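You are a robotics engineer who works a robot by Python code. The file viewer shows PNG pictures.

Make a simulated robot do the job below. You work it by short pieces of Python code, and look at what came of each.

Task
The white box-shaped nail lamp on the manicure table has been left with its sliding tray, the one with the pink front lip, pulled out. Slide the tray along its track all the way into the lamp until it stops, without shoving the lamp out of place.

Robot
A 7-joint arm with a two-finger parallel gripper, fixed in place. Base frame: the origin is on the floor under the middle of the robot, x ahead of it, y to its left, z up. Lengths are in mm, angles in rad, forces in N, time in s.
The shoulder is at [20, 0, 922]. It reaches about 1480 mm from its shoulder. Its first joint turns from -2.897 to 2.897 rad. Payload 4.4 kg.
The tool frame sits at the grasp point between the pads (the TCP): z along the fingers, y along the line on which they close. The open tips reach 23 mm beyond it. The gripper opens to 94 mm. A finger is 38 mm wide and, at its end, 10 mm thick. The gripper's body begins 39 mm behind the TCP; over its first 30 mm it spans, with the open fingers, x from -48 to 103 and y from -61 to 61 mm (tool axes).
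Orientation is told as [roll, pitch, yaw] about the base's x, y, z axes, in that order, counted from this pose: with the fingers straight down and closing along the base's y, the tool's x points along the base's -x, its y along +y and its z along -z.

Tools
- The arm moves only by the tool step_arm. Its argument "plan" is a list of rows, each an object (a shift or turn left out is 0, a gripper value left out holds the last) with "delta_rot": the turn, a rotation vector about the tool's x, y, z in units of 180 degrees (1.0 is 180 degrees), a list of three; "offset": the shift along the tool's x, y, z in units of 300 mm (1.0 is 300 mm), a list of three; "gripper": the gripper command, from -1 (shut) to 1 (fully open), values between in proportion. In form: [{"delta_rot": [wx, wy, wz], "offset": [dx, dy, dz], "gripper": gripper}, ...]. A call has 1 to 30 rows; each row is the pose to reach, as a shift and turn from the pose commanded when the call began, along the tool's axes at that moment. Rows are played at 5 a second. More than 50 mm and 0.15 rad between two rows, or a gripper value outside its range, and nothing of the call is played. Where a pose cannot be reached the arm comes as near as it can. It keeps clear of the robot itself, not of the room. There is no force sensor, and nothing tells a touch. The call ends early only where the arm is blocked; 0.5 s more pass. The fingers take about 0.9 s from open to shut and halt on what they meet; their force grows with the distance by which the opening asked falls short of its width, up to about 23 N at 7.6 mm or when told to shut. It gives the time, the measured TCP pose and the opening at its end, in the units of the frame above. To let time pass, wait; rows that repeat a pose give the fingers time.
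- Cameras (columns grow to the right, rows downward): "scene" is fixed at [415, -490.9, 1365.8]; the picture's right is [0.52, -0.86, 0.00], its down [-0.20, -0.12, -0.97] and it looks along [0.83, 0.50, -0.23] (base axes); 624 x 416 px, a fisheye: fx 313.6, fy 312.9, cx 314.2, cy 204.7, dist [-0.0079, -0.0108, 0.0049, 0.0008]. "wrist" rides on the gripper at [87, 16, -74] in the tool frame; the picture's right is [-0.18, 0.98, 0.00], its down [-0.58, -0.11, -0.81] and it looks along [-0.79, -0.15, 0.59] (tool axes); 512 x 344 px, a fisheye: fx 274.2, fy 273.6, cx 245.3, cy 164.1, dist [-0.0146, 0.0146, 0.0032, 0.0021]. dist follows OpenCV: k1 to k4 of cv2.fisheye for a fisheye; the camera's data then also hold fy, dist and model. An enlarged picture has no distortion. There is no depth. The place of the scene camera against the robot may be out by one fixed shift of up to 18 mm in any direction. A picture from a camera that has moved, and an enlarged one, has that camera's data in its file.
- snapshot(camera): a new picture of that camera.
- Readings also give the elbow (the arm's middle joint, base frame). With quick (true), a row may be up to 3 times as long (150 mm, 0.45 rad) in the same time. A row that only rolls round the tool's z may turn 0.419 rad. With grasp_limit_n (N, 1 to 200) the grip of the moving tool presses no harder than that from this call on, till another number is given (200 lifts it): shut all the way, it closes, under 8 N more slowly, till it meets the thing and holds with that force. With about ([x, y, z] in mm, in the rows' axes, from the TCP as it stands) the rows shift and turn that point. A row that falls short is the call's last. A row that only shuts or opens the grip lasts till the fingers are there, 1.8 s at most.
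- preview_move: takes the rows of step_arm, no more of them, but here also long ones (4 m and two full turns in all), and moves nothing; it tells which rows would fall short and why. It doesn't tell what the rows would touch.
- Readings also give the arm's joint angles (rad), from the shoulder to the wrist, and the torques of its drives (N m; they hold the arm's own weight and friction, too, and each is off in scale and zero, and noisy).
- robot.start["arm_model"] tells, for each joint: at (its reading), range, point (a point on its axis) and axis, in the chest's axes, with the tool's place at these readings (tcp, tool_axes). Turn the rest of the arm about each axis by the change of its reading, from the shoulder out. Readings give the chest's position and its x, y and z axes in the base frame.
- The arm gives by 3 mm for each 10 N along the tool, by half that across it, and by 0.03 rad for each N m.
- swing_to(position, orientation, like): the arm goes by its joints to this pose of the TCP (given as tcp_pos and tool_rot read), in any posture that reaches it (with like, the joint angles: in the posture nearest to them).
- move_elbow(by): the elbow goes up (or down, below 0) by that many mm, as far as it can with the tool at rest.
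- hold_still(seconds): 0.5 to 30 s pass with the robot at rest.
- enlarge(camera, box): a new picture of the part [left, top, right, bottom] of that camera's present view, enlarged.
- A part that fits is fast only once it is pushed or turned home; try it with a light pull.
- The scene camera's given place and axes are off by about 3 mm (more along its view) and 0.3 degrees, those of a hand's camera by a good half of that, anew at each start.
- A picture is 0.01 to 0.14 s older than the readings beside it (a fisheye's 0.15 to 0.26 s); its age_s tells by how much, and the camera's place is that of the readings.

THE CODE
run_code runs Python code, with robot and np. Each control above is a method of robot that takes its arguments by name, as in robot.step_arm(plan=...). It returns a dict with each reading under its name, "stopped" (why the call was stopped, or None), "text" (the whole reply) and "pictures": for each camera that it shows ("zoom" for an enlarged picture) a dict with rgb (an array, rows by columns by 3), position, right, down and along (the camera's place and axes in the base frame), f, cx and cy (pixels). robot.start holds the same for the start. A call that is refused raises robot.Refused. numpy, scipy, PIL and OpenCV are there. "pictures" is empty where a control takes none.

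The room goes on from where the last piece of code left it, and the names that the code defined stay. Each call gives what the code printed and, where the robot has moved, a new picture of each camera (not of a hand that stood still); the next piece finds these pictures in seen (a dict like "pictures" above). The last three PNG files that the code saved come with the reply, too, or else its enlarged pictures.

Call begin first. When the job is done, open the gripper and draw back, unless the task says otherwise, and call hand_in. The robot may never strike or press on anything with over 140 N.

Request:
begin()

```text
The code runs in /workdir/runs/start0.
time_s: 0.0
tcp_pos: [427.1, -415.4, 1032.9]
tool_rot: [0.0, 0.0, 0.002]
width: 93.9
joint angles: [0.796, -0.15, 0.377, 2.046, 0.0, 0.869, -0.796]
joint torques: [0.35, -26.66, -34.83, -22.52, -0.29, -0.09, 0.0]
elbow: [70.8, -51.8, 1576.7]
chest position: [0.2, 0.6, 922.7]
chest axes: [[1.0, 0.0, 0.0], [0.0, 1.0, 0.0], [0.0, 0.0, 1.0]]
at 0 s; pictures: scene, wrist
```

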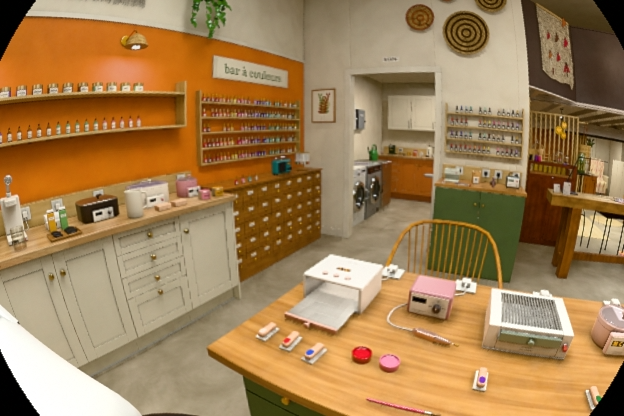

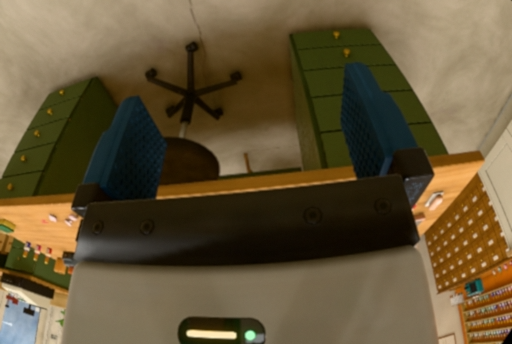

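```python
print({k:v for k,v in robot.start.items() if k not in('pictures',)})
for c,p in robot.start['pictures'].items():
    print(c,{k:v for k,v in p.items() if k!='rgb'})
z=robot.enlarge(camera='scene',box=[270,240,400,345])
print(z['text'])
print({k:v for k,v in z['pictures']['zoom'].items() if k!='rgb'}, z['pictures']['zoom']['rgb'].shape)
z2=robot.enlarge(camera='scene',box=[190,220,500,416])
```

```text
{'stopped': None, 'text': 'time_s: 0.0\ntcp_pos: [427.1, -415.4, 1032.9]\ntool_rot: [0.0, 0.0, 0.002]\nwidth: 93.9\njoint angles: [0.796, -0.15, 0.377, 2.046, 0.0, 0.869, -0.796]\njoint torques: [0.35, -26.66, -34.83, -22.52, -0.29, -0.09, 0.0]\nelbow: [70.8, -51.8, 1576.7]\nchest position: [0.2, 0.6, 922.7]\nchest axes: [[1.0, 0.0, 0.0], [0.0, 1.0, 0.0], [0.0, 0.0, 1.0]]', 'time_s': 0.0, 'tcp_pos': [427.1, -415.4, 1032.9], 'tool_rot': [0.0, 0.0, 0.002], 'width': 93.9, 'joint angles': [0.796, -0.15, 0.377, 2.046, 0.0, 0.869, -0.796], 'joint torques': [0.35, -26.66, -34.83, -22.52, -0.29, -0.09, 0.0], 'elbow': [70.8, -51.8, 1576.7], 'chest position': [0.2, 0.6, 922.7], 'chest axes': [[1.0, 0.0, 0.0], [0.0, 1.0, 0.0], [0.0, 0.0, 1.0]], 'arm_model': {'at': [0.795, -0.15045, 0.37699, 2.04535, 0.0, 0.86952, -0.79517], 'range': [[-2.86234, 2.86234], [-1.46608, 2.05949], [-0.45379, 1.65806], [0.03491, 2.56563], [-2.86234, 2.86234], [-2.00713, 2.00713], [-3.00197, 3.00197]], 'point': [[20.0, 0.0, -221.9], [20.0, 0.0, 0.0], [-15.5, 36.2, 334.2], [71.1, -52.1, 652.5], [200.0, -183.5, 561.1], [427.1, -415.0, 287.4], [427.1, -415.0, 217.4]], 'axis': [[0.0, 0.0, -1.0], [0.7139, 0.7002, 0.0], [0.7139, 0.7002, 0.0], [0.7139, 0.7002, 0.0], [0.535, -0.5455, -0.6451], [0.7139, 0.7003, -0.0001], [0.0, -0.0001, -1.0]], 'slides': [False, False, False, False, False, False, False], 'tcp':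 [427.1, -415.0, 110.4], 'tool_axes': [[-1.0, -0.0001, 0.0], [-0.0001, 1.0, -0.0001], [0.0, -0.0001, -1.0]]}}
scene {'position': array([ 415. , -490.9, 1365.8]), 'right': array([ 0.5184, -0.8551,  0.    ]), 'down': array([-0.1997, -0.1211, -0.9723]), 'along': array([ 0.8315,  0.5041, -0.2336]), 'f': 313.6, 'cx': 314.2, 'cy': 204.7, 'fy': 312.9, 'dist': array([-0.0079, -0.0108,  0.0049,  0.0008]), 'model': 'fisheye', 'age_s': 0.212}
wrist {'position': array([ 340.7, -399.5, 1106.6]), 'right': array([ 1.833e-01,  9.830e-01, -4.000e-04]), 'down': array([ 0.5803, -0.1079,  0.8072]), 'along': array([ 0.7935, -0.1481, -0.5903]), 'f': 274.2, 'cx': 245.3, 'cy': 164.1, 'fy': 273.6, 'dist': array([-0.0146,  0.0146,  0.0032,  0.0021]), 'model': 'fisheye', 'age_s': 0.217}
4.37 times; it has an f, cx and cy of its own
{'position': array([ 415. , -490.9, 1365.8]), 'right': array([ 0.5184, -0.8551,  0.    ]), 'down': array([-0.1997, -0.1211, -0.9723]), 'along': array([ 0.8315,  0.5041, -0.2336]), 'f': 1369.3, 'cx': 209.1, 'cy': -105.7, 'age_s': 0.212} (624, 624, 3)
at 0 s; pictures: 002_zoom.png, 003_zoom.png
```

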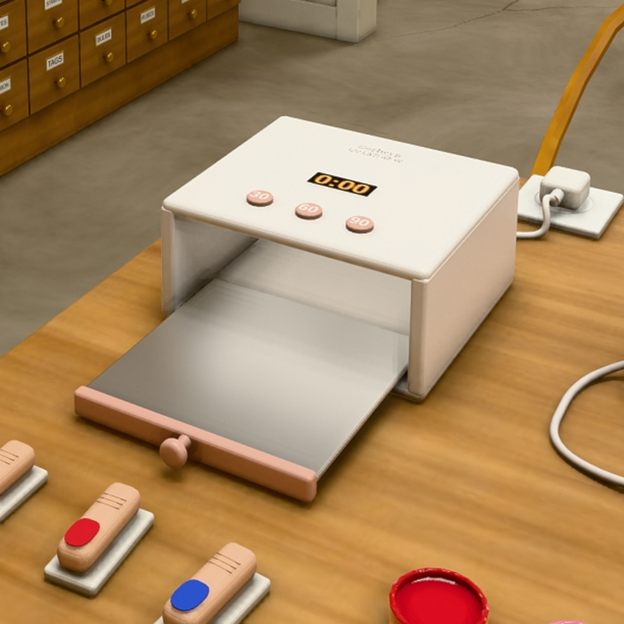

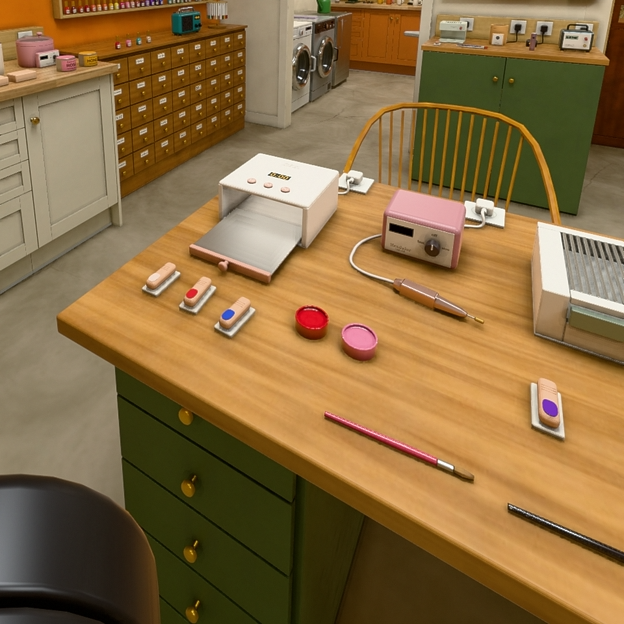

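```python
import cv2
from PIL import Image
from scipy.spatial.transform import Rotation as Rot
def ray(p,u,v):
    if p.get('model')=='fisheye':
        K=np.array([[p['f'],0,p['cx']],[0,p['fy'],p['cy']],[0,0,1.]])
        x,y=cv2.fisheye.undistortPoints(np.array([[[u,v]]],float),K,np.array(p['dist'],float))[0,0]
    else:
        x=(u-p['cx'])/p['f'];y=(v-p['cy'])/p.get('fy',p['f'])
    d=np.array(p['right'])*x+np.array(p['down'])*y+np.array(p['along'])
    return np.array(p['position'],float),d/np.linalg.norm(d)
def onz(p,u,v,z):
    o,d=ray(p,u,v);return o+d*(z-o[2])/d[2]
def proj(p,X):
    X=np.array(X,float)-p['position']
    c=np.array([X@p['right'],X@p['down'],X@p['along']])
    if p.get('model')=='fisheye':
        r=np.hypot(c[0],c[1]);th=np.arctan2(r,c[2]);k=p['dist']
        td=th*(1+k[0]*th**2+k[1]*th**4+k[2]*th**6+k[3]*th**8)
        return np.array([p['cx']+p['f']*td*c[0]/r,p['cy']+p['fy']*td*c[1]/r])
    return np.array([p['cx']+p['f']*c[0]/c[2],p['cy']+p.get('fy',p['f'])*c[1]/c[2]])
def tri(rays):
    A=np.zeros((3,3));b=np.zeros(3)
    for o,d in rays:
        M=np.eye(3)-np.outer(d,d);A+=M;b+=M@o
    X=np.linalg.solve(A,b)
    return X,[float(np.linalg.norm(np.cross(X-o,d))) for o,d in rays]
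Z1=z['pictures']['zoom'];Z2=z2['pictures']['zoom']
S0=robot.start['pictures']['scene'];W0=robot.start['pictures']['wrist']
# table corner
X,e=tri([ray(Z2,57,320),ray(W0,481,152)]);print(X,e)
for zz in (740,780,820):
    print(zz)
    for n,(u,v) in dict(lipL=(77,415),lipR=(312,501),lampFR=(420,403),lampBR=(514,283),lampFL=(165,312),knob=(174,452)).items():
        print(' ',n,onz(Z1,u,v,zz).round())
    print('  corner',onz(Z2,57,320,zz).round(),onz(Z2,600,600,zz).round())
```

```text
[825.11553159 103.69401669 788.4292101 ] [3.024080545338484, 3.024080545338455]
740
  lipL [1147.   70.  740.]
  lipR [1152. -127.  740.]
  lampFR [1296. -146.  740.]
  lampBR [1508. -148.  740.]
  lampFL [1305.   93.  740.]
  knob [1147.  -17.  740.]
  corner [859. 158. 740.] [ 892. -637.  740.]
780
  lipL [1100.   34.  780.]
  lipR [1104. -150.  780.]
  lampFR [1239. -168.  780.]
  lampBR [1438. -170.  780.]
  lampFL [1248.   56.  780.]
  knob [1101.  -47.  780.]
  corner [831. 116. 780.] [ 861. -628.  780.]
820
  lipL [1053.   -2.  820.]
  lipR [1057. -174.  820.]
  lampFR [1183. -190.  820.]
  lampBR [1368. -192.  820.]
  lampFL [1191.   18.  820.]
  knob [1054.  -78.  820.]
  corner [802.  75. 820.] [ 831. -618.  820.]
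at 0 s; pictures: none, as the robot has not moved
```

```python
R0=np.array([[-1,0,0],[0,1,0],[0,0,-1.]])
def Rof(rpy): return Rot.from_euler('xyz',rpy).as_matrix()@R0
cmdP=np.array(robot.start['tcp_pos']);cmdR=Rof(robot.start['tool_rot'])
def rows_to(P,R,step=40,astep=0.12,grip=None):
    d=cmdR.T@(np.array(P,float)-cmdP);w=Rot.from_matrix(cmdR.T@R).as_rotvec()
    n=int(max(1,np.ceil(np.linalg.norm(d)/step),np.ceil(np.linalg.norm(w)/astep)))
    rows=[]
    for i in range(1,n+1):
        r={'offset':list(d*i/n/300),'delta_rot':list(w*i/n/np.pi)}
        if grip is not None:r['gripper']=grip
        rows.append(r)
    return rows
def go(P,rpy=None,step=40,grip=None,extra=0,**kw):
    global cmdP,cmdR,last
    R=cmdR if rpy is None else Rof(rpy)
    rows=rows_to(P,R,step,grip=grip);rows+= [rows[-1]]*extra
    last=robot.step_arm(plan=rows,**kw)
    if last['stopped']:
        print('STOPPED',last['text']);cmdP=np.array(last['tcp_pos']);cmdR=Rof(last['tool_rot'])
    else:
        cmdP=np.array(P,float);cmdR=R
    print(last['time_s'],last['tcp_pos'],last['tool_rot'],last['width'],last['joint torques'])
    return last
print(robot.preview_move(plan=rows_to([1000,-60,1030],Rof([0,0,0])))['text'])
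r=go([1000,-60,1030],[0,0,0])
print(r['text'])
```

```text
every row is in reach
3.9 [1000.7, -60.2, 1032.0] [-0.002, 0.002, 0.002] 93.9 [-0.04, -61.37, -48.87, -24.43, -0.18, -0.09, 0.14]
time_s: 3.9
tcp_pos: [1000.7, -60.2, 1032.0]
tool_rot: [-0.002, 0.002, 0.002]
width: 93.9
joint angles: [0.061, 0.452, 0.264, 1.33, -0.002, 1.1, -0.059]
joint torques: [-0.04, -61.37, -48.87, -24.43, -0.18, -0.09, 0.14]
elbow: [424.6, -27.8, 1448.4]
joints allow a turn about the tool's z of: [2.967, -2.793]
chest position: [0.2, 0.6, 922.7]
chest axes: [[1.0, 0.0001, 0.0], [-0.0001, 1.0, 0.0], [0.0, 0.0, 1.0]]
at 4 s; pictures: scene, wrist
```

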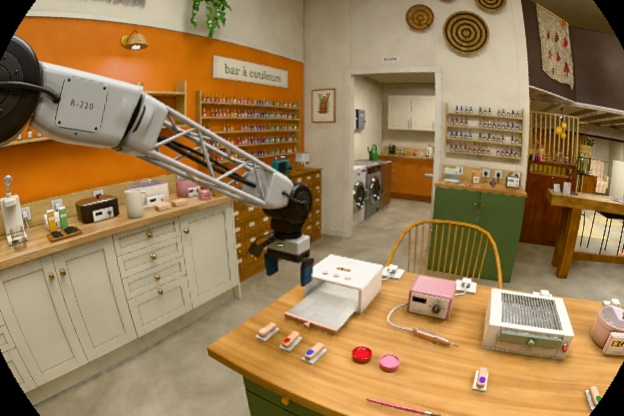

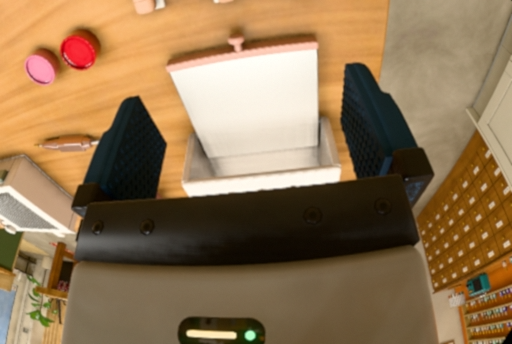

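```python
a=robot.enlarge(camera='wrist',box=[150,10,350,210]);WA=a['pictures']['zoom'];print(WA['rgb'].shape,{k:v for k,v in WA.items() if k!='rgb'})
b=robot.enlarge(camera='scene',box=[235,175,345,295]);SB=b['pictures']['zoom']
c=robot.enlarge(camera='scene',box=[280,245,384,345]);SC=c['pictures']['zoom']
```

```text
(512, 512, 3) {'position': array([ 914.1,  -42.3, 1106.3]), 'right': array([ 0.1843,  0.9829, -0.0017]), 'down': array([ 0.5819, -0.1078,  0.8061]), 'along': array([ 0.7921, -0.1496, -0.5918]), 'f': 590.3, 'cx': 242.4, 'cy': 401.7, 'age_s': 0.197}
at 4 s; pictures: 007_zoom.png, 008_zoom.png, 009_zoom.png
```

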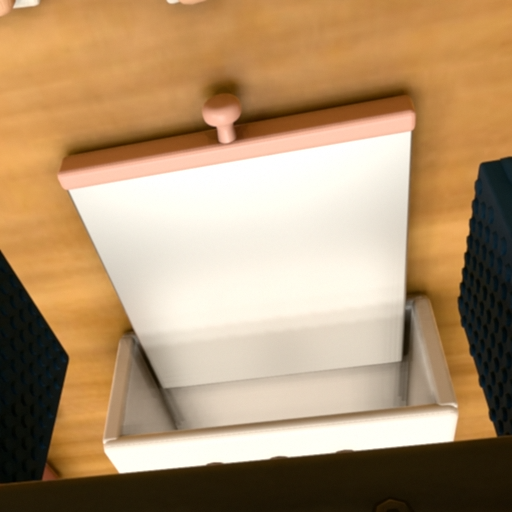

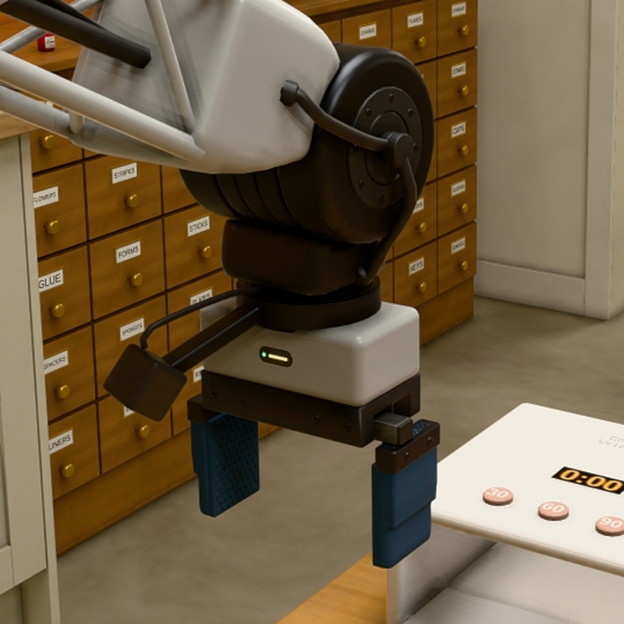

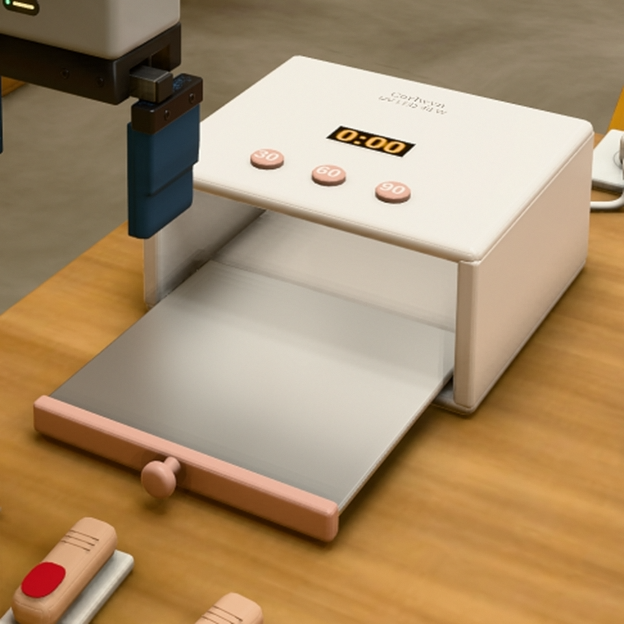

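```python
pts=dict(knob=((221,110),(159,479)),topFR=((106,441),(468,261)),lipTR=((60,177),(333,507)),lipTL=((413,115),(36,401)))
for n,(w,s) in pts.items():
    X,e=tri([ray(WA,*w),ray(SC,*s)]);print(n,X.round(1),np.round(e,1))
def zbox(cam,Xs,pad=15):
    p=robot.snapshot(camera=cam)['pictures'][cam]
    uv=np.array([proj(p,X) for X in Xs]);lo=uv.min(0)-pad;hi=uv.max(0)+pad
    H,W=p['rgb'].shape[:2]
    box=[int(max(0,lo[0])),int(max(0,lo[1])),int(min(W,hi[0])),int(min(H,hi[1]))]
    return robot.enlarge(camera=cam,box=box)['pictures']['zoom']
roi=[[1070,-55,800],[1095,35,800],[1095,-150,800],[1235,55,890],[1235,-168,890]]
go([1000,-190,1000]);WB=zbox('wrist',roi)
go([1000,50,1000]);WC=zbox('wrist',roi)
```

```text
knob [1055.4  -78.9  820.9] [2.3 2.3]
topFR [1198.8 -181.7  906.5] [4.6 4.6]
lipTR [1070.7 -168.2  829.3] [1.8 1.8]
lipTL [1075.1   12.7  821.9] [1.8 1.8]
5.2 [1000.6, -191.7, 1001.2] [0.002, 0.0, 0.002] 93.9 [-0.31, -63.43, -50.13, -25.54, -0.16, -0.15, 0.01]
6.9 [998.6, 51.9, 1002.7] [-0.002, 0.0, 0.002] 93.9 [0.83, -62.45, -49.74, -25.48, -0.24, -0.27, -0.02]
at 7 s; pictures: scene, wrist, 012_zoom.png, 015_zoom.png
```

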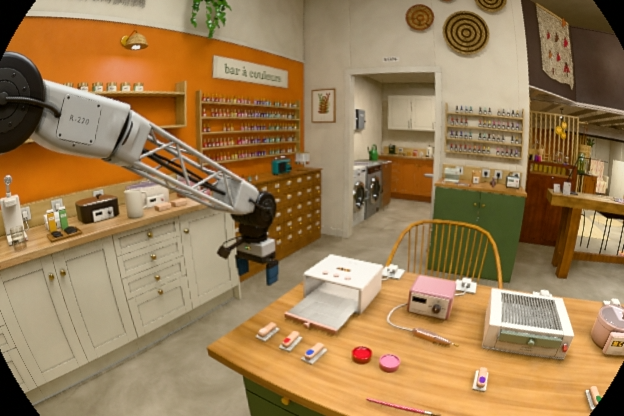

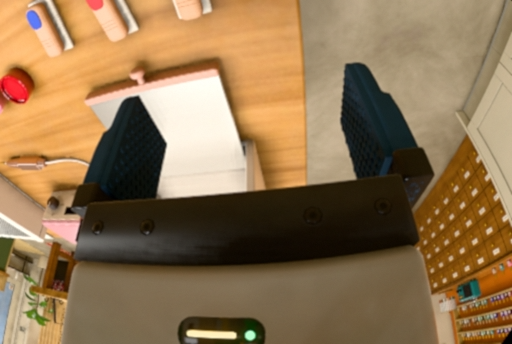

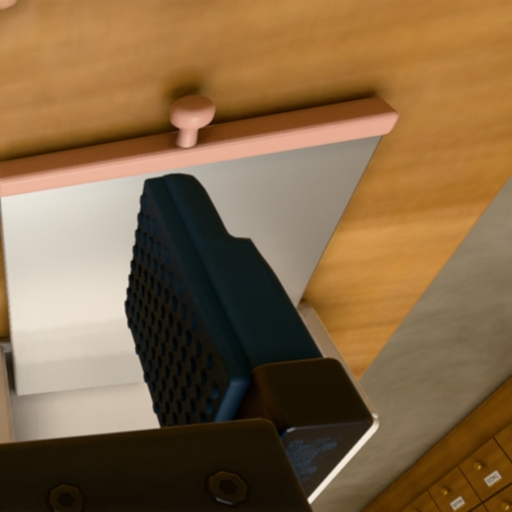

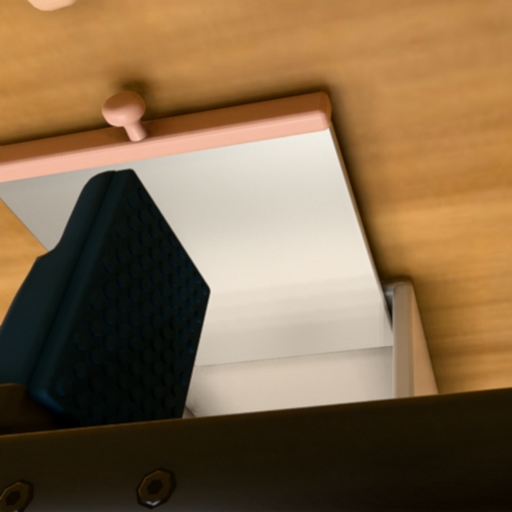

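```python
def T(n,*obs):
    X,e=tri([ray(p,*uv) for p,uv in obs]);print(n,X.round(1),np.round(e,1));return X
knob=T('knob',(WA,(221.5,110)),(WB,(191.5,112)),(WC,(124,108.5)))
T('stem base',(WA,(227,139)),(WB,(186,143)),(WC,(138,137)))
T('lip back top L',(WA,(413,129)),(WB,(388,133)),(WC,(328,128)))
T('lamp front bottom L',(WA,(428,296)),(WB,(311,305)),(WC,(411,282)))
T('tray back L',(WA,(402,361)),(WC,(392,346)))
T('tray back R',(WA,(163,388)),(WB,(18,394)))
T('top front L',(WA,(456,406)),(WB,(378,420)))
for nm,im in (('WA',WA),('WB',WB),('WC',WC)):
    Image.fromarray(im['rgb']).resize((1024,1024),Image.LANCZOS).save(nm+'.png')
```

```text
knob [1052.5  -80.9  827. ] [2.5 0.9 1.7]
stem base [1066.3  -81.1  828.8] [2.5 1.  1.6]
lip back top L [1076.6    8.4  831.4] [2.2 0.8 1.7]
lamp front bottom L [1205.3   26.2  816.6] [2.  0.6 1.5]
tray back L [1237.9    7.4  842.2] [1.9 1.9]
tray back R [1261.1 -170.9  823.7] [1.4 1.4]
top front L [1210.4   28.2  904.9] [0. 0.]
at 7 s; pictures: WA.png, WB.png, WC.png
```

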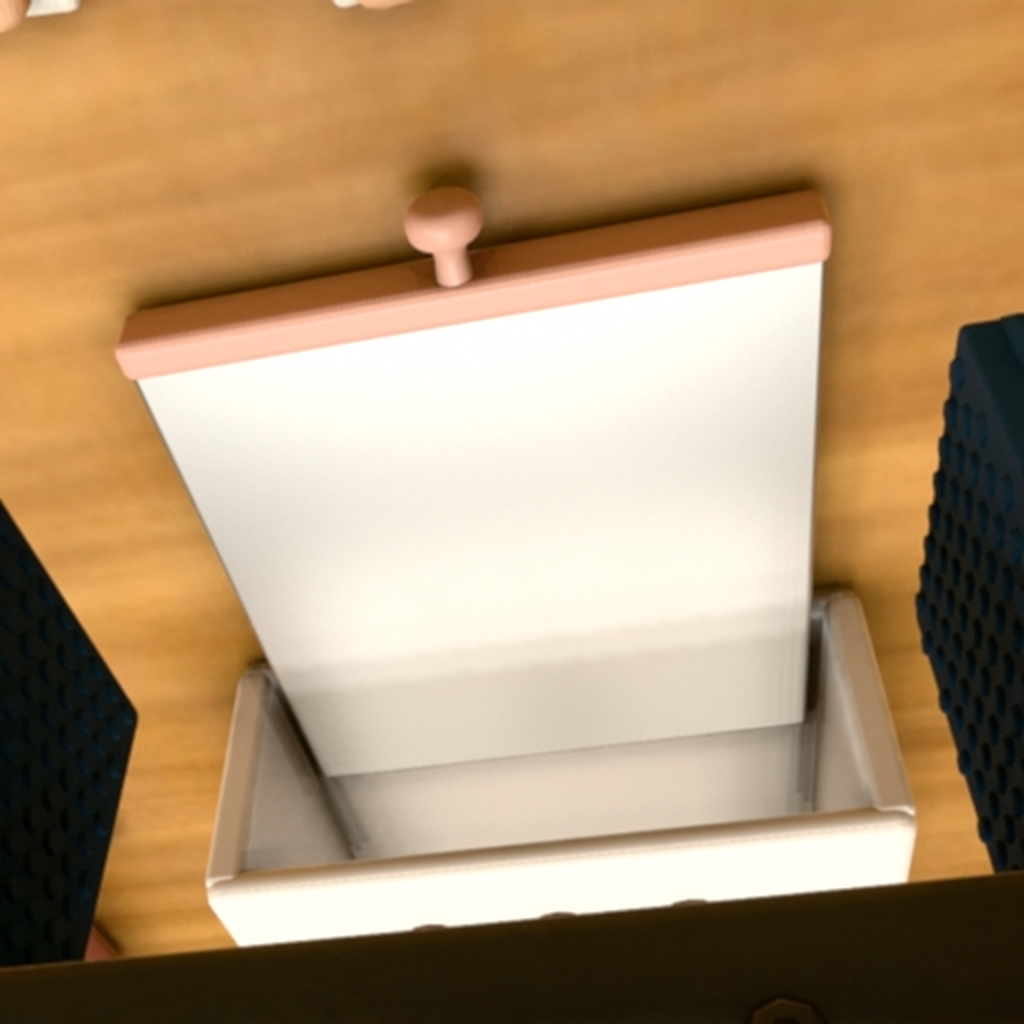

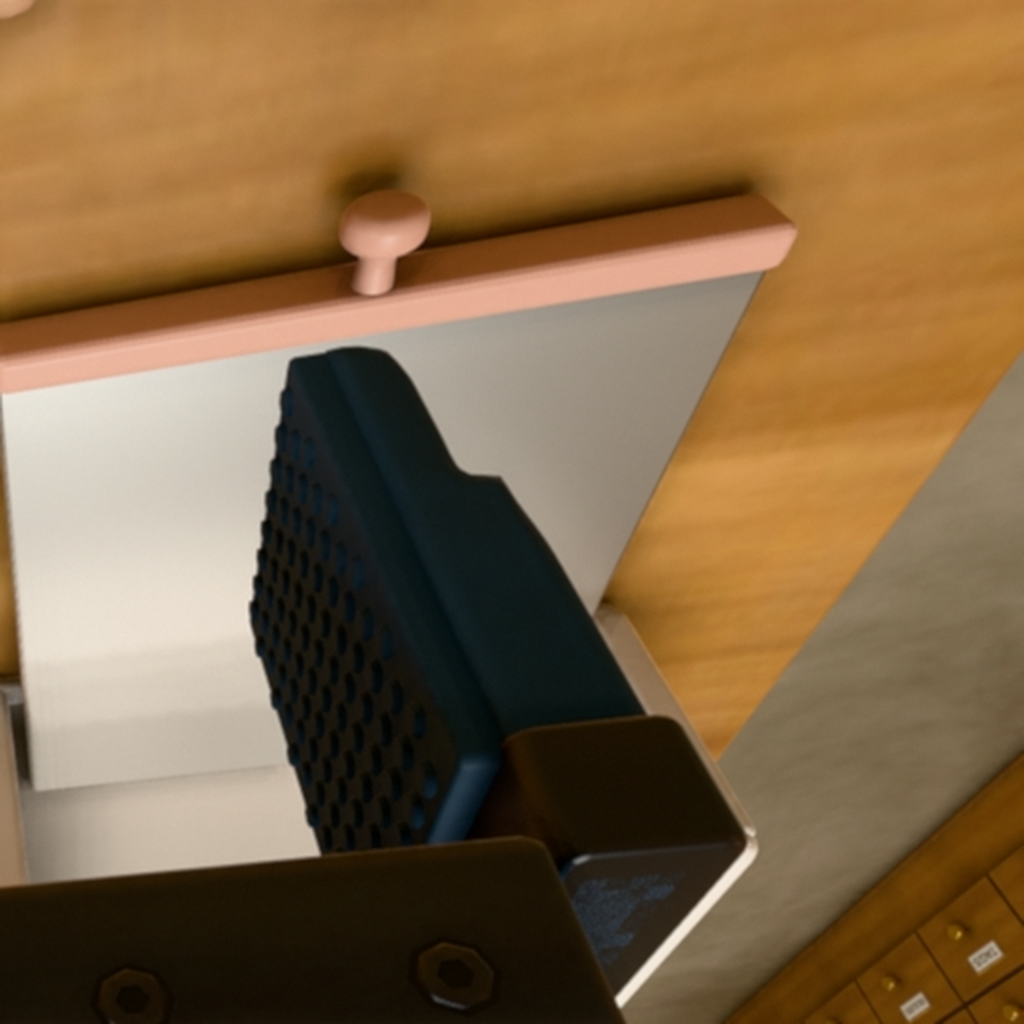

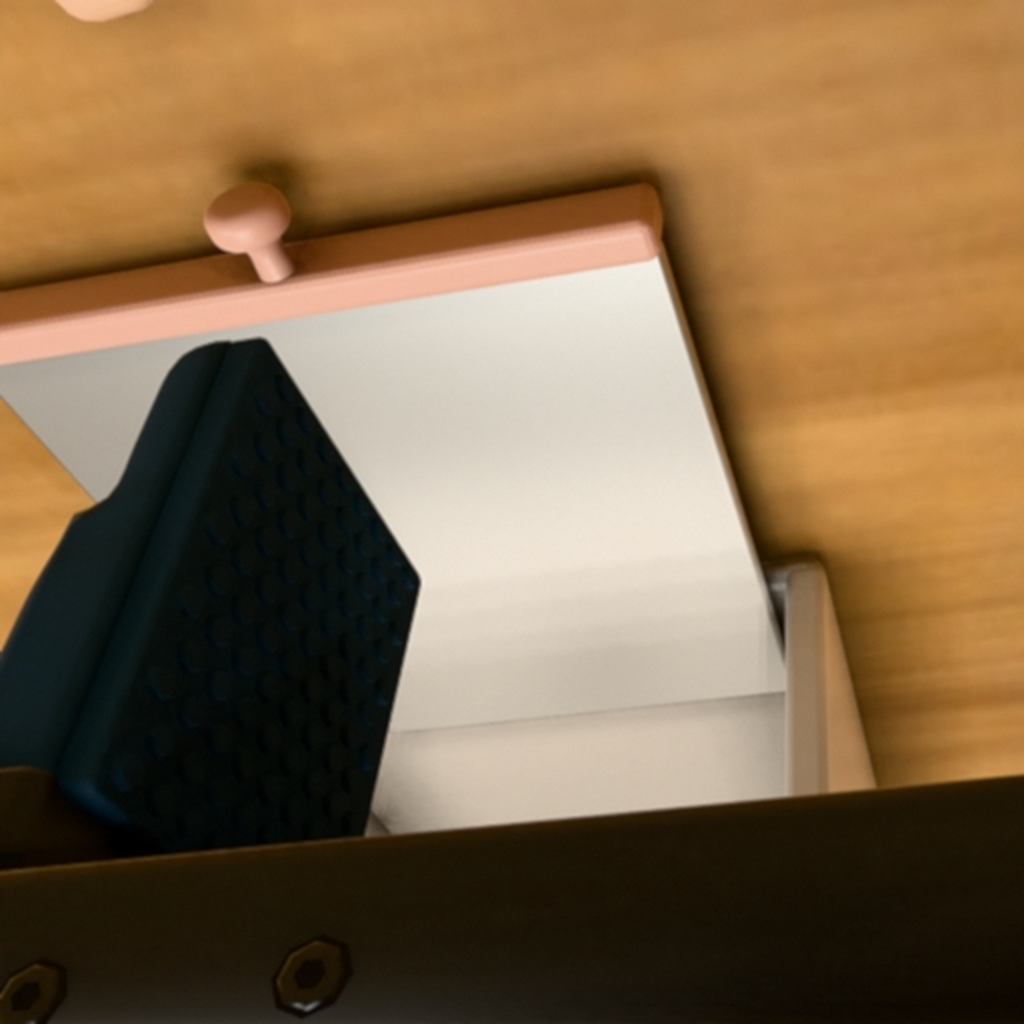

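```python
for nm,p,L,R_ in (('WA',WA,(411,132),(68.5,188.5)),('WB',WB,(381,136),(1,197)),('WC',WC,(328,129),(0,182))):
    a=onz(p,*L,832);b=onz(p,*R_,832);print(nm,a.round(1),b.round(1),np.degrees(np.arctan2(a[0]-b[0],a[1]-b[1])).round(2))
for nm,p,L,R_ in (('WA L',WA,(411,132),(402,361)),('WA R',WA,(68.5,188.5),(163,388)),('WB R',WB,(1,197),(18,394)),('WC L',WC,(328,129),(384,300))):
    a=onz(p,*L,828);b=onz(p,*R_,828);print(nm,a.round(1),b.round(1),np.degrees(np.arctan2(b[1]-a[1],b[0]-a[0])).round(2))
go([915,-81,960],extra=2);robot.hold_still(seconds=0.5)
WD=zbox('wrist',[[920,-130,810],[920,-30,810],[1080,-130,830],[1080,-30,830]])
SD=robot.enlarge(camera='scene',box=[250,295,334,375])['pictures']['zoom']
```

```text
WA [1079.4    9.2  832. ] [1078.1 -166.7  832. ] 0.42
WB [1076.9    4.5  832. ] [1075.8 -170.2  832. ] 0.36
WC [1075.1    7.6  832. ] [1074.7 -161.2  832. ] 0.12
WA L [1081.8   10.   828. ] [1258.5   10.8  828. ] 0.27
WA R [1080.5 -168.5  828. ] [1257.9 -169.7  828. ] -0.37
WB R [1078.5 -170.1  828. ] [1252.7 -170.8  828. ] -0.22
WC L [1077.8    6.6  828. ] [1204.5    8.   828. ] 0.64
8.5 [916.3, -83.1, 958.9] [0.0, 0.0, 0.002] 93.9 [0.9, -55.9, -46.92, -22.64, -0.23, -0.27, 0.02]
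at 9 s; pictures: scene, wrist, 020_zoom.png, 021_zoom.png
```

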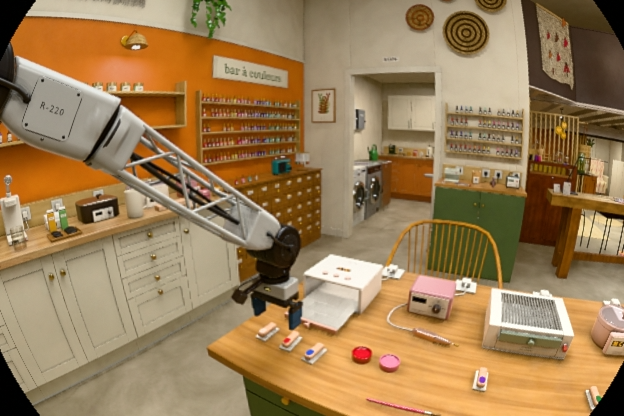

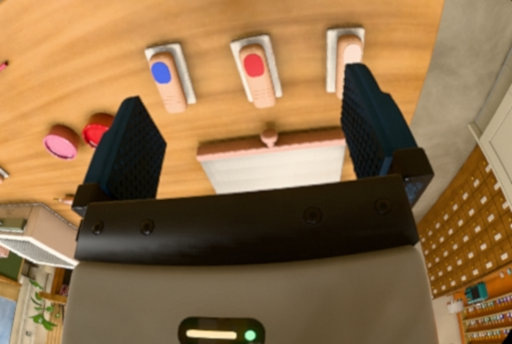

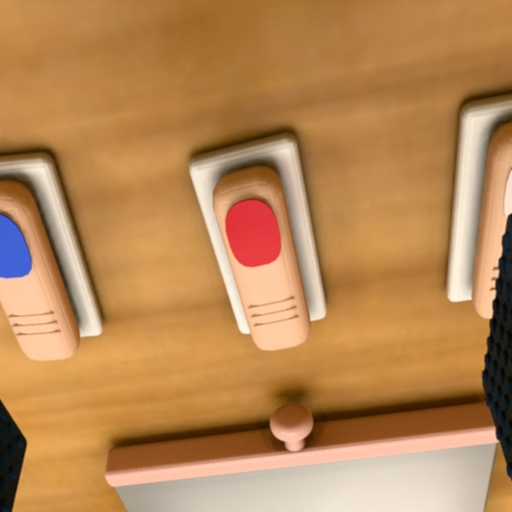

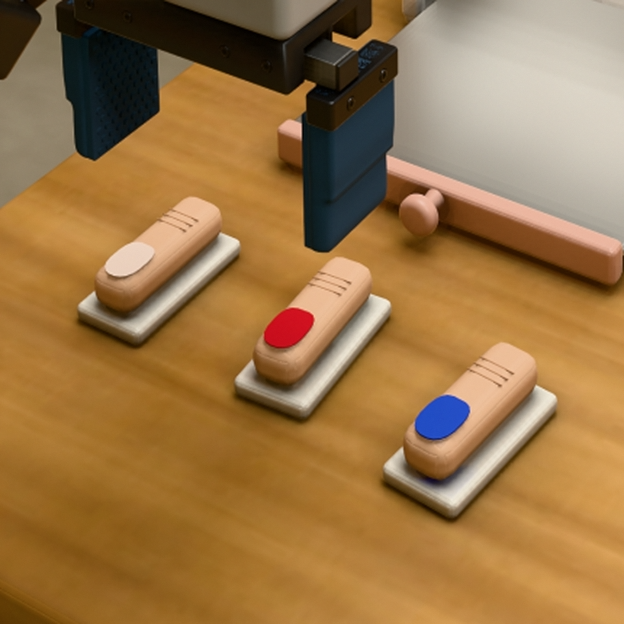

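```python
knob=T('knob',(WA,(221.5,110)),(WB,(191.5,112)),(WC,(124,108.5)),(WD,(291.5,423)))
T('knob AD',(WA,(221.5,110)),(WD,(291.5,423)))
T('knob SD',(SD,(418.5,214)),(WD,(291.5,423)))
T('knob SB',(SD,(418.5,214)),(WB,(191.5,112)))
T('knob SC',(SD,(418.5,214)),(WC,(124,108.5)))
print('scene ray at knob',proj(SD,knob))
T('red nail',(SD,(289,328)),(WD,(253,232)))
T('blue nail',(SD,(442,417)),(WD,(5,245)))
T('plate near R top',(SD,(302,408)),(WD,(192,162)))
T('plate near L top',(SD,(236,380)),(WD,(294,137)))
T('plate far R top',(SD,(390,302)),(WD,(243,333)))
T('finger end top',(SD,(355,261)),(WD,(282,347)))
# scene-camera shift check with finger tips
tcp=np.array(last['tcp_pos'])
for s in (-1,1):
    for dx in (-19,19):
        print(s,dx,proj(SD,tcp+[dx,s*47,-23]).round(),proj(SD,tcp+[dx,s*57,-23]).round())
```

```text
knob [1052.3  -80.9  828.4] [2.4 1.4 1.8 1.4]
knob AD [1054.3  -80.3  828. ] [1.2 1.2]
knob SD [1050.2  -81.2  827.3] [3.5 3.5]
knob SB [1056.4  -77.1  818. ] [1.3 1.3]
knob SC [1049.8  -81.3  825.4] [2. 2.]
scene ray at knob [423.62274014 201.19111514]
red nail [953.6 -82.1 833.2] [2.4 2.4]
blue nail [ 942.5 -161.   835. ] [2.4 2.4]
plate near R top [938.2 -99.  814. ] [2. 2.]
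plate near L top [937.9 -66.2 812.1] [1.3 1.3]
plate far R top [1007.6  -94.6  815.5] [3.1 3.1]
finger end top [1003.8  -79.3  831.5] [2.8 2.8]
-1 -19 [303. 213.] [326. 222.]
-1 19 [364. 157.] [386. 166.]
1 -19 [ 99. 131.] [ 79. 123.]
1 19 [165.  82.] [145.  75.]
at 9 s; pictures: none, as the robot has not moved
```

```python
go([1038,-81,960],grip=-0.25)
go([1038,-81,890],step=25,extra=2);robot.hold_still(seconds=0.5)
WE=zbox('wrist',[[1020,-130,810],[1020,-30,810],[1080,-130,850],[1080,-30,850]])
SE=robot.enlarge(camera='scene',box=[270,280,340,350])['pictures']['zoom']
print(proj(WE,knob),proj(SE,knob))
```

```text
10.4 [1038.1, -81.9, 961.3] [0.0, 0.002, 0.002] 35.1 [0.26, -66.21, -50.86, -24.57, -0.16, -0.23, 0.07]
11.5 [1039.7, -82.6, 890.2] [0.0, 0.002, 0.002] 35.1 [0.49, -67.49, -50.9, -23.4, -0.15, -0.25, 0.0]
[250.68573912 293.21556412] [332.11708136 369.96032743]
at 12 s; pictures: scene, wrist, 027_zoom.png, 028_zoom.png
```

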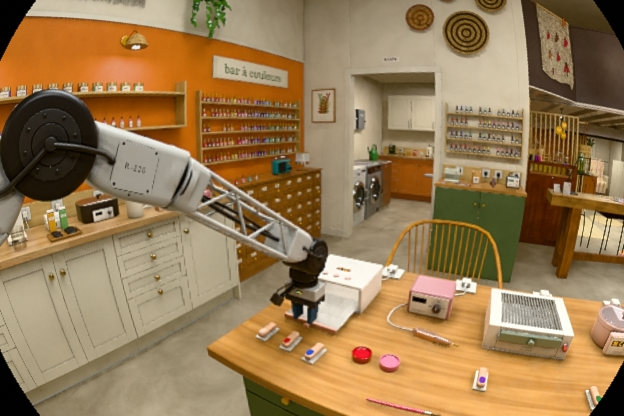

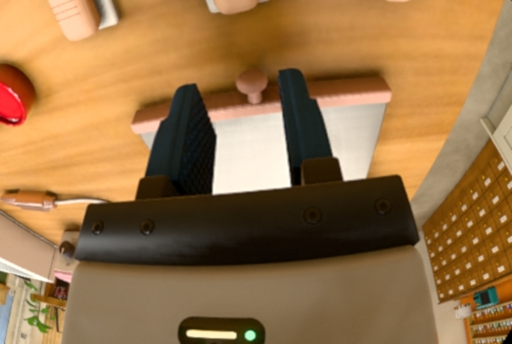

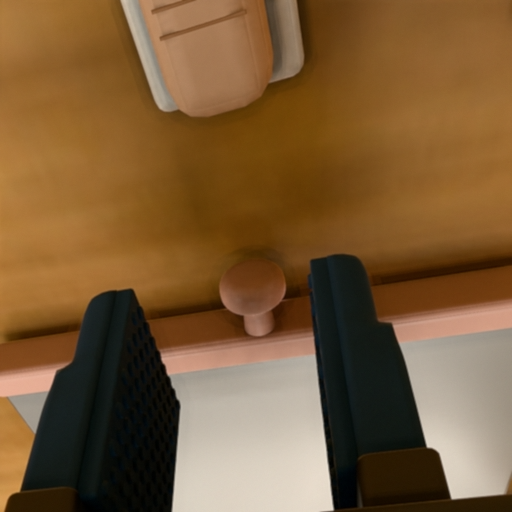

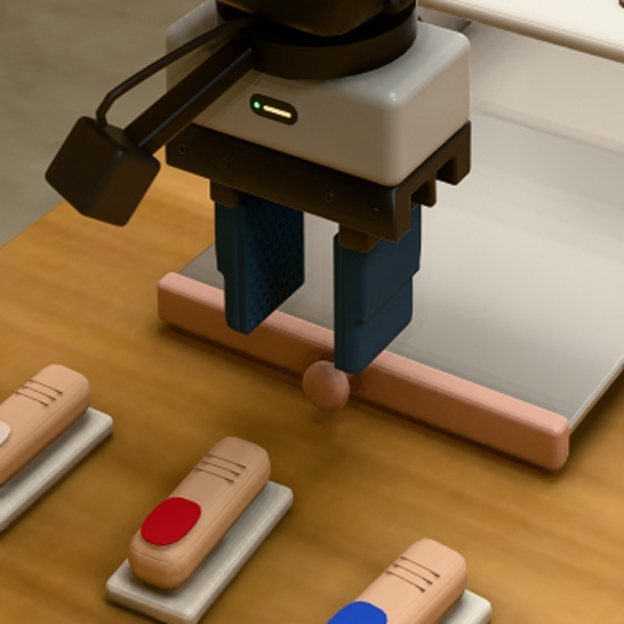

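```python
tcp=np.array(last['tcp_pos'])
for s in (-1,1):
    for dx in (-19,19):
        print(s,dx,'SE',proj(SE,tcp+[dx,s*17.5,-23]).round(),proj(SE,tcp+[dx,s*27.5,-23]).round(),'WE',proj(WE,tcp+[dx,s*17.5,-23]).round(),proj(WE,tcp+[dx,s*27.5,-23]).round())
knob=T('knob',(WA,(221.5,110)),(WB,(191.5,112)),(WC,(124,108.5)),(WD,(291.5,423)),(WE,(253,287)))
T('knob DE',(WD,(291.5,423)),(WE,(253,287)))
T('knob BCE',(WB,(191.5,112)),(WC,(124,108.5)),(WE,(253,287)))
T('plate far R',(WD,(243,333)),(WE,(165,111)))
T('plate far L',(WD,(324,317)),(WE,(301,70)))
```

```text
-1 -19 SE [329. 338.] [353. 347.] WE [135. 300.] [ 90. 308.]
-1 19 SE [385. 284.] [409. 292.] WE [184. 419.] [147. 424.]
1 -19 SE [247. 307.] [224. 299.] WE [306. 273.] [357. 265.]
1 19 SE [305. 255.] [283. 247.] WE [319. 402.] [360. 397.]
knob [1052.1  -80.7  828.1] [2.4 1.4 1.6 1.8 1.4]
knob DE [1043.9  -79.9  837.4] [0.9 0.9]
knob BCE [1051.5  -81.2  826.9] [0.7 0.7 1.1]
plate far R [1003.5  -93.1  824.6] [1.1 1.1]
plate far L [1000.2  -62.2  826.6] [0.9 0.9]
at 12 s; pictures: none, as the robot has not moved
```

```python
roi2=[[1020,-120,815],[1020,-40,815],[1085,-120,850],[1085,-40,850]]
go([1038,-81,890],[0,0,0.9],grip=1,extra=2);robot.hold_still(seconds=0.6);WF=zbox('wrist',roi2,5)
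go([1038,-81,890],[0,0,-0.9],extra=2);robot.hold_still(seconds=0.6);WG=zbox('wrist',roi2,5)
go([1038,-81,890],[0,0,0],extra=2);robot.hold_still(seconds=0.6);WH=zbox('wrist',roi2,5)
for p in (WF,WG,WH):print(proj(p,knob))
```

```text
14.1 [1038.7, -81.5, 890.1] [0.002, 0.0, 0.902] 94.0 [0.36, -66.84, -50.83, -23.92, -0.17, -0.17, 0.12]
18.4 [1038.2, -81.4, 890.3] [-0.002, -0.002, -0.906] 94.0 [0.5, -66.8, -51.14, -24.02, -0.13, -0.14, -0.02]
21.1 [1038.7, -82.0, 891.3] [-0.001, -0.002, 0.002] 94.0 [-0.15, -67.15, -50.7, -24.21, -0.21, -0.05, -0.05]
[282.12784945 288.18533615]
[203.76928805 279.75430634]
[257.01626428 278.3727347 ]
at 22 s; pictures: scene, wrist, 033_zoom.png, 037_zoom.png, 041_zoom.png
```

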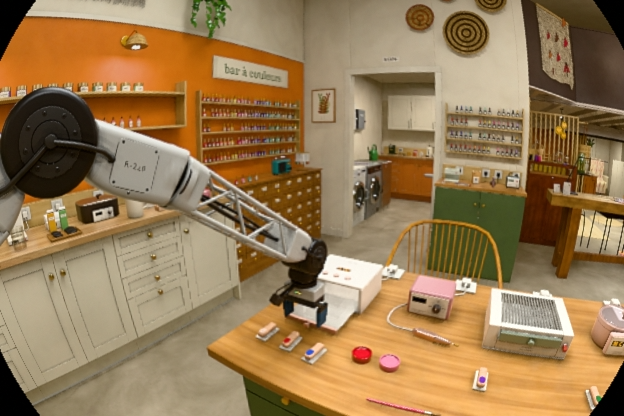

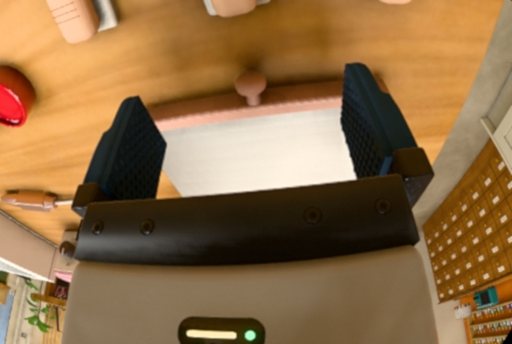

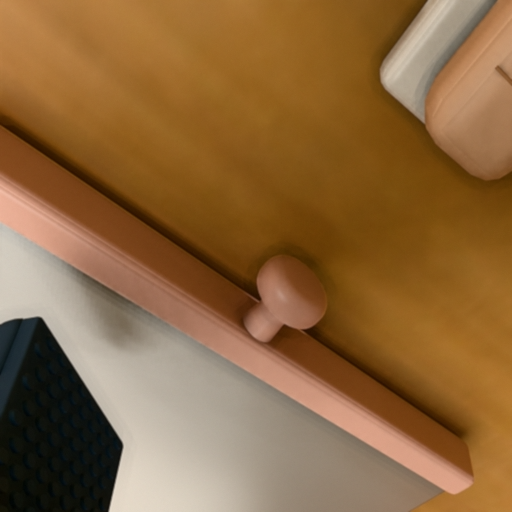

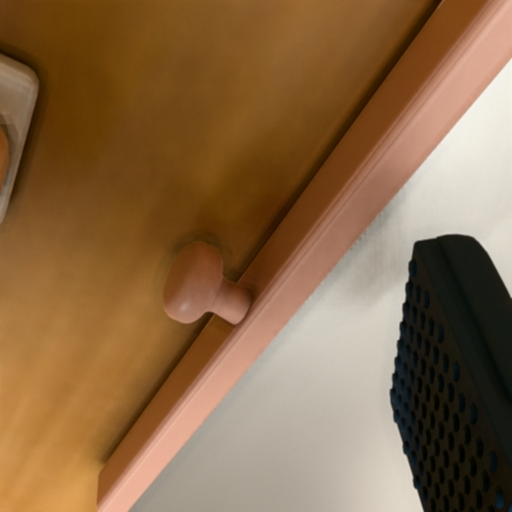

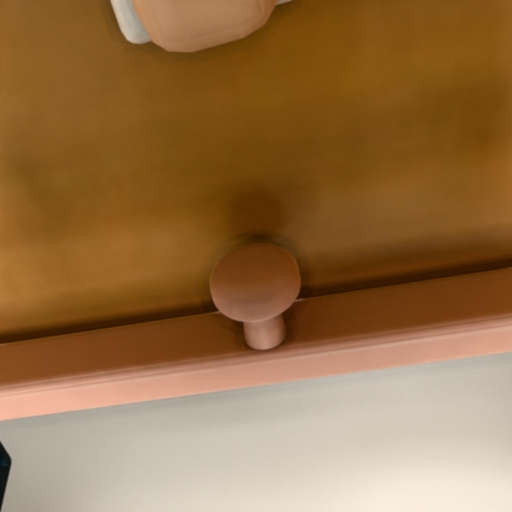

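```python
T('knob FGH',(WF,(292,292)),(WG,(194,282)),(WH,(255,281.5)))
T('stem FGH',(WF,(259,324)),(WG,(238,305)),(WH,(265,333)))
from scipy.optimize import least_squares
obs={'knob':[(WA,(221.5,110)),(WB,(191.5,112)),(WC,(124,108.5)),(WD,(291.5,423)),(WE,(253,287)),(WF,(292,292)),(WG,(194,282)),(WH,(255,281.5))],
'plR':[(WD,(243,333)),(WE,(165,111)),(WH,(133,43))],
'plL':[(WD,(324,317)),(WE,(301,70)),(WF,(382,78))]}
def corr(p,x):
    q=dict(p);M=np.array([p['right'],p['down'],p['along']]).T
    q['position']=p['position']+M@x[:3];M2=M@Rot.from_rotvec(x[3:6]).as_matrix()
    q['right'],q['down'],q['along']=M2.T
    return q
names=list(obs)
def res(x):
    r=list(x[:3]/1.5)+list(x[3:6]/0.003)
    for i,n in enumerate(names):
        X=x[6+3*i:9+3*i]
        for p,uv in obs[n]:
            q=corr(p,x);dist=np.linalg.norm(X-q['position'])
            r+=list((proj(q,X)-uv)/p['f']*dist/0.8)
    return r
s=least_squares(res,np.r_[np.zeros(6),knob,1005,-93,820,1005,-62,820]);print(s.x.round(4),s.cost);print(np.round(s.fun,1))
xc=s.x[:6]
```

```text
knob FGH [1048.9  -80.3  832.5] [0.2 0.5 0.6]
stem FGH [1061.6  -80.5  833.1] [0.3 0.6 0.8]
[-3.0439000e+00  5.1164000e+00  6.9619000e+00  1.1800000e-02
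 -3.3000000e-03 -4.1000000e-03  1.0532434e+03 -8.5313900e+01
  8.3270040e+02  1.0122331e+03 -9.9194200e+01  8.1858570e+02
  1.0200143e+03 -7.2196400e+01  7.9205430e+02] 421.8555919969416
[ -2.    3.4   4.6   3.9  -1.1  -1.4  -2.8  -2.6   7.4  -0.3  -2.3   2.1
   1.2   1.1  -1.1   0.9  -4.3  -6.9   7.1   1.    0.   -1.7   1.   -0.3
  -1.3   1.7   0.4  -1.4  -6.9 -11.6 -10.    5.7   9.8  13. ]
at 22 s; pictures: none, as the robot has not moved
```

```python
obs['plR'].append((WF,(382,78)));obs['plL']=[(WD,(324,317)),(WE,(301,70)),(WG,(37,78))]
s=least_squares(res,np.r_[np.zeros(6),knob,1005,-93,820,1005,-62,820]);np.set_printoptions(suppress=True);print(s.x.round(4),s.cost);print(np.round(s.fun,1))
xc=s.x[:6]
```

```text
[  -0.262    -0.2506   -0.3447    0.0058    0.0034   -0.0022 1049.8415
  -80.0995  828.3025 1004.3422  -93.6956  820.1906 1001.6321  -60.9782
  820.1023] 26.517624400871288
[-0.2 -0.2 -0.2  1.9  1.1 -0.7 -3.  -2.   2.3  1.4  0.4  1.8  0.1 -1.3
 -0.6  1.3 -0.9 -0.7  0.7 -0.5  0.6 -1.4  0.1 -0.8 -1.3  1.5  0.3 -1.5
  0.   1.1  1.5 -1.7  0.   0.8 -0.5  1.2]
at 22 s; pictures: none, as the robot has not moved
```

```python
go([1033,-79.5,890],grip=-0.25,extra=5)
go([1033,-79.5,850],step=10,extra=2);robot.hold_still(seconds=0.5)
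SBOX=[280,245,384,345]
Sref=robot.enlarge(camera='scene',box=[270,245,390,360])['pictures']['zoom']
SE=robot.enlarge(camera='scene',box=[275,290,335,350])['pictures']['zoom']
```

```text
23.0 [1033.9, -80.8, 889.6] [-0.001, -0.002, 0.001] 35.2 [0.18, -66.45, -50.85, -23.1, -0.22, -0.2, 0.08]
24.3 [1033.3, -80.5, 850.5] [-0.001, 0.0, 0.001] 35.2 [-0.08, -68.09, -50.45, -23.06, -0.18, -0.22, -0.06]
at 25 s; pictures: scene, wrist, 046_zoom.png, 047_zoom.png
```

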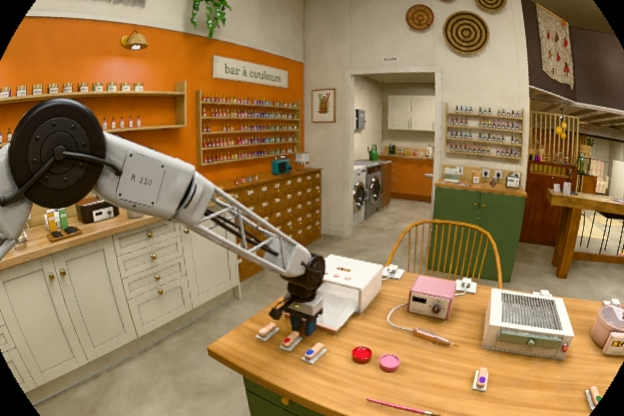

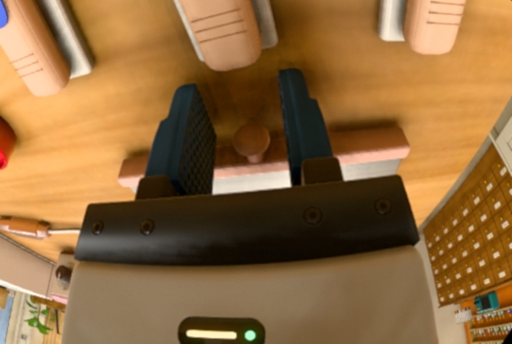

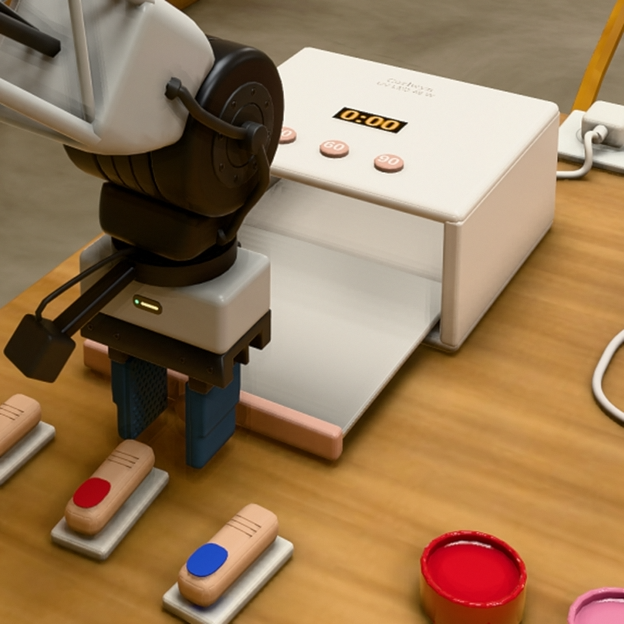

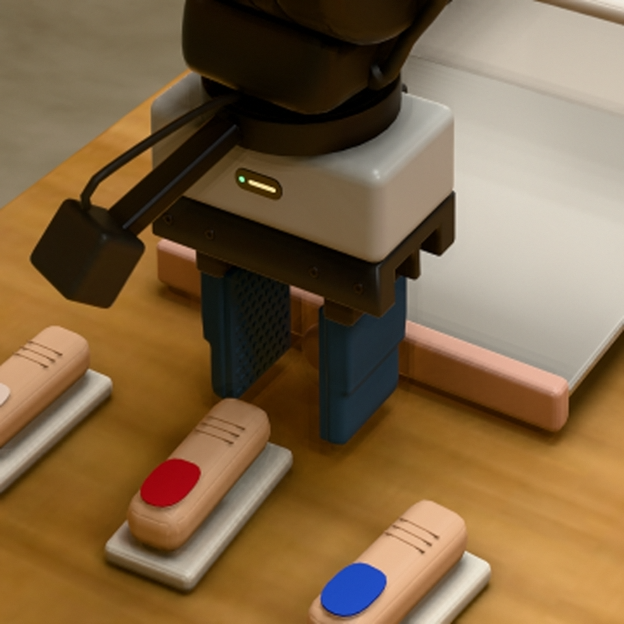

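```python
def shift(A,B,box):
    l,t,r_,b=box
    g=lambda im:cv2.cvtColor(np.ascontiguousarray(im['rgb']),cv2.COLOR_RGB2GRAY).astype(np.float32)
    a=g(A)[t:b,l:r_];m=20
    l0,t0=max(0,l-m),max(0,t-m)
    bb=g(B)[t0:b+m,l0:r_+m]
    c=cv2.matchTemplate(bb,a,cv2.TM_CCOEFF_NORMED);_,mx,_,(x,y)=cv2.minMaxLoc(c)
    def sub(u,v,w):return 0.5*(u-w)/(u-2*v+w)
    dx=sub(c[y,x-1],c[y,x],c[y,x+1]) if 0<x<c.shape[1]-1 else 0
    dy=sub(c[y-1,x],c[y,x],c[y+1,x]) if 0<y<c.shape[0]-1 else 0
    return round(float(x+dx+l0-l),2),round(float(y+dy+t0-t),2),round(mx,3)
def look():
    S=robot.enlarge(camera='scene',box=[270,245,390,360])['pictures']['zoom']
    print('lamp back top',shift(Sref,S,(520,85,575,135)),'lamp front bottom',shift(Sref,S,(446,320,480,362)),'back bottom',shift(Sref,S,(530,205,570,250)),'red pot',shift(Sref,S,(415,525,535,600)))
    return S
print('px per mm x',proj(Sref,[1206,-185,815])-proj(Sref,[1205,-185,815]))
go([1068,-79.5,850],step=4);S=look()
```

```text
px per mm x [ 0.60314928 -0.78013314]
27.1 [1067.7, -79.6, 849.6] [-0.001, 0.0, 0.001] 35.2 [0.56, -70.51, -51.99, -23.94, -0.07, -0.2, 0.03]
lamp back top (0.01, -0.0, 1.0) lamp front bottom (-0.03, -0.02, 0.999) back bottom (-0.0, 0.0, 0.999) red pot (0.02, -0.02, 0.999)
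at 27 s; pictures: scene, wrist, 050_zoom.png
```

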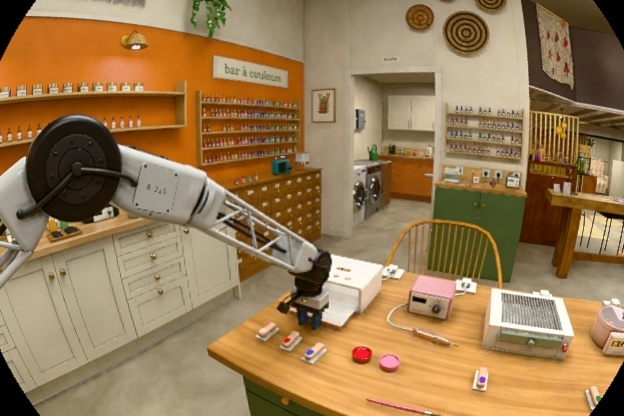

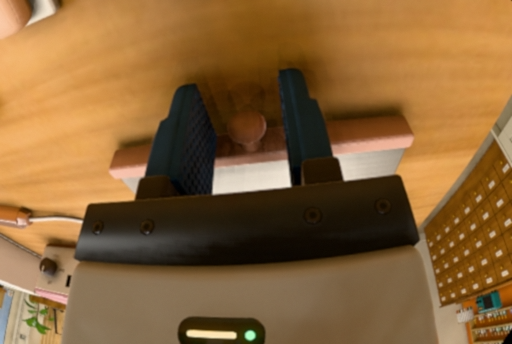

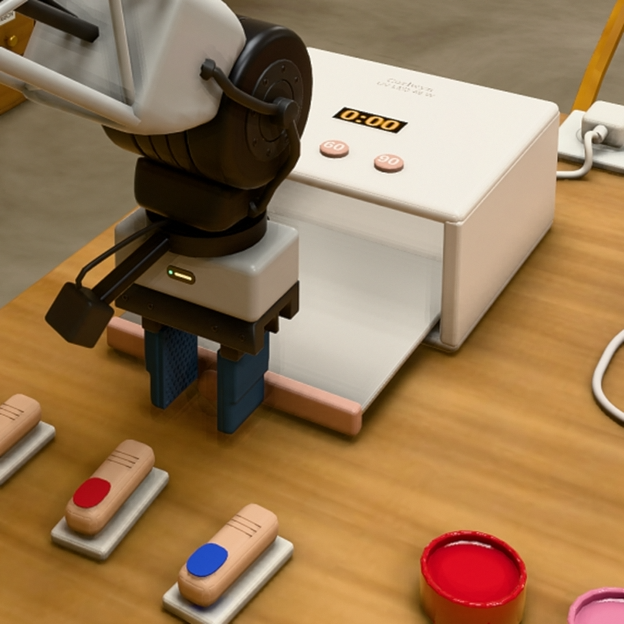

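```python
go([1095,-79.5,850.5],step=4);S=look()
go([1123,-79.5,850.5],step=4);S=look()
```

```text
28.8 [1095.0, -80.5, 850.4] [-0.001, 0.0, 0.001] 35.2 [-0.19, -71.64, -52.49, -24.9, 0.0, -0.28, 0.03]
lamp back top (0.01, -0.01, 1.0) lamp front bottom (-0.03, -0.03, 0.999) back bottom (-0.01, -0.0, 0.999) red pot (0.0, -0.02, 0.999)
30.5 [1122.7, -79.6, 851.2] [-0.001, 0.0, 0.001] 35.2 [0.5, -74.72, -53.25, -24.69, -0.12, -0.35, 0.01]
lamp back top (0.01, -0.01, 1.0) lamp front bottom (-0.03, -0.01, 0.999) back bottom (0.01, 0.01, 0.999) red pot (-0.01, -0.01, 0.999)
at 31 s; pictures: scene, wrist, 053_zoom.png, 055_zoom.png
```

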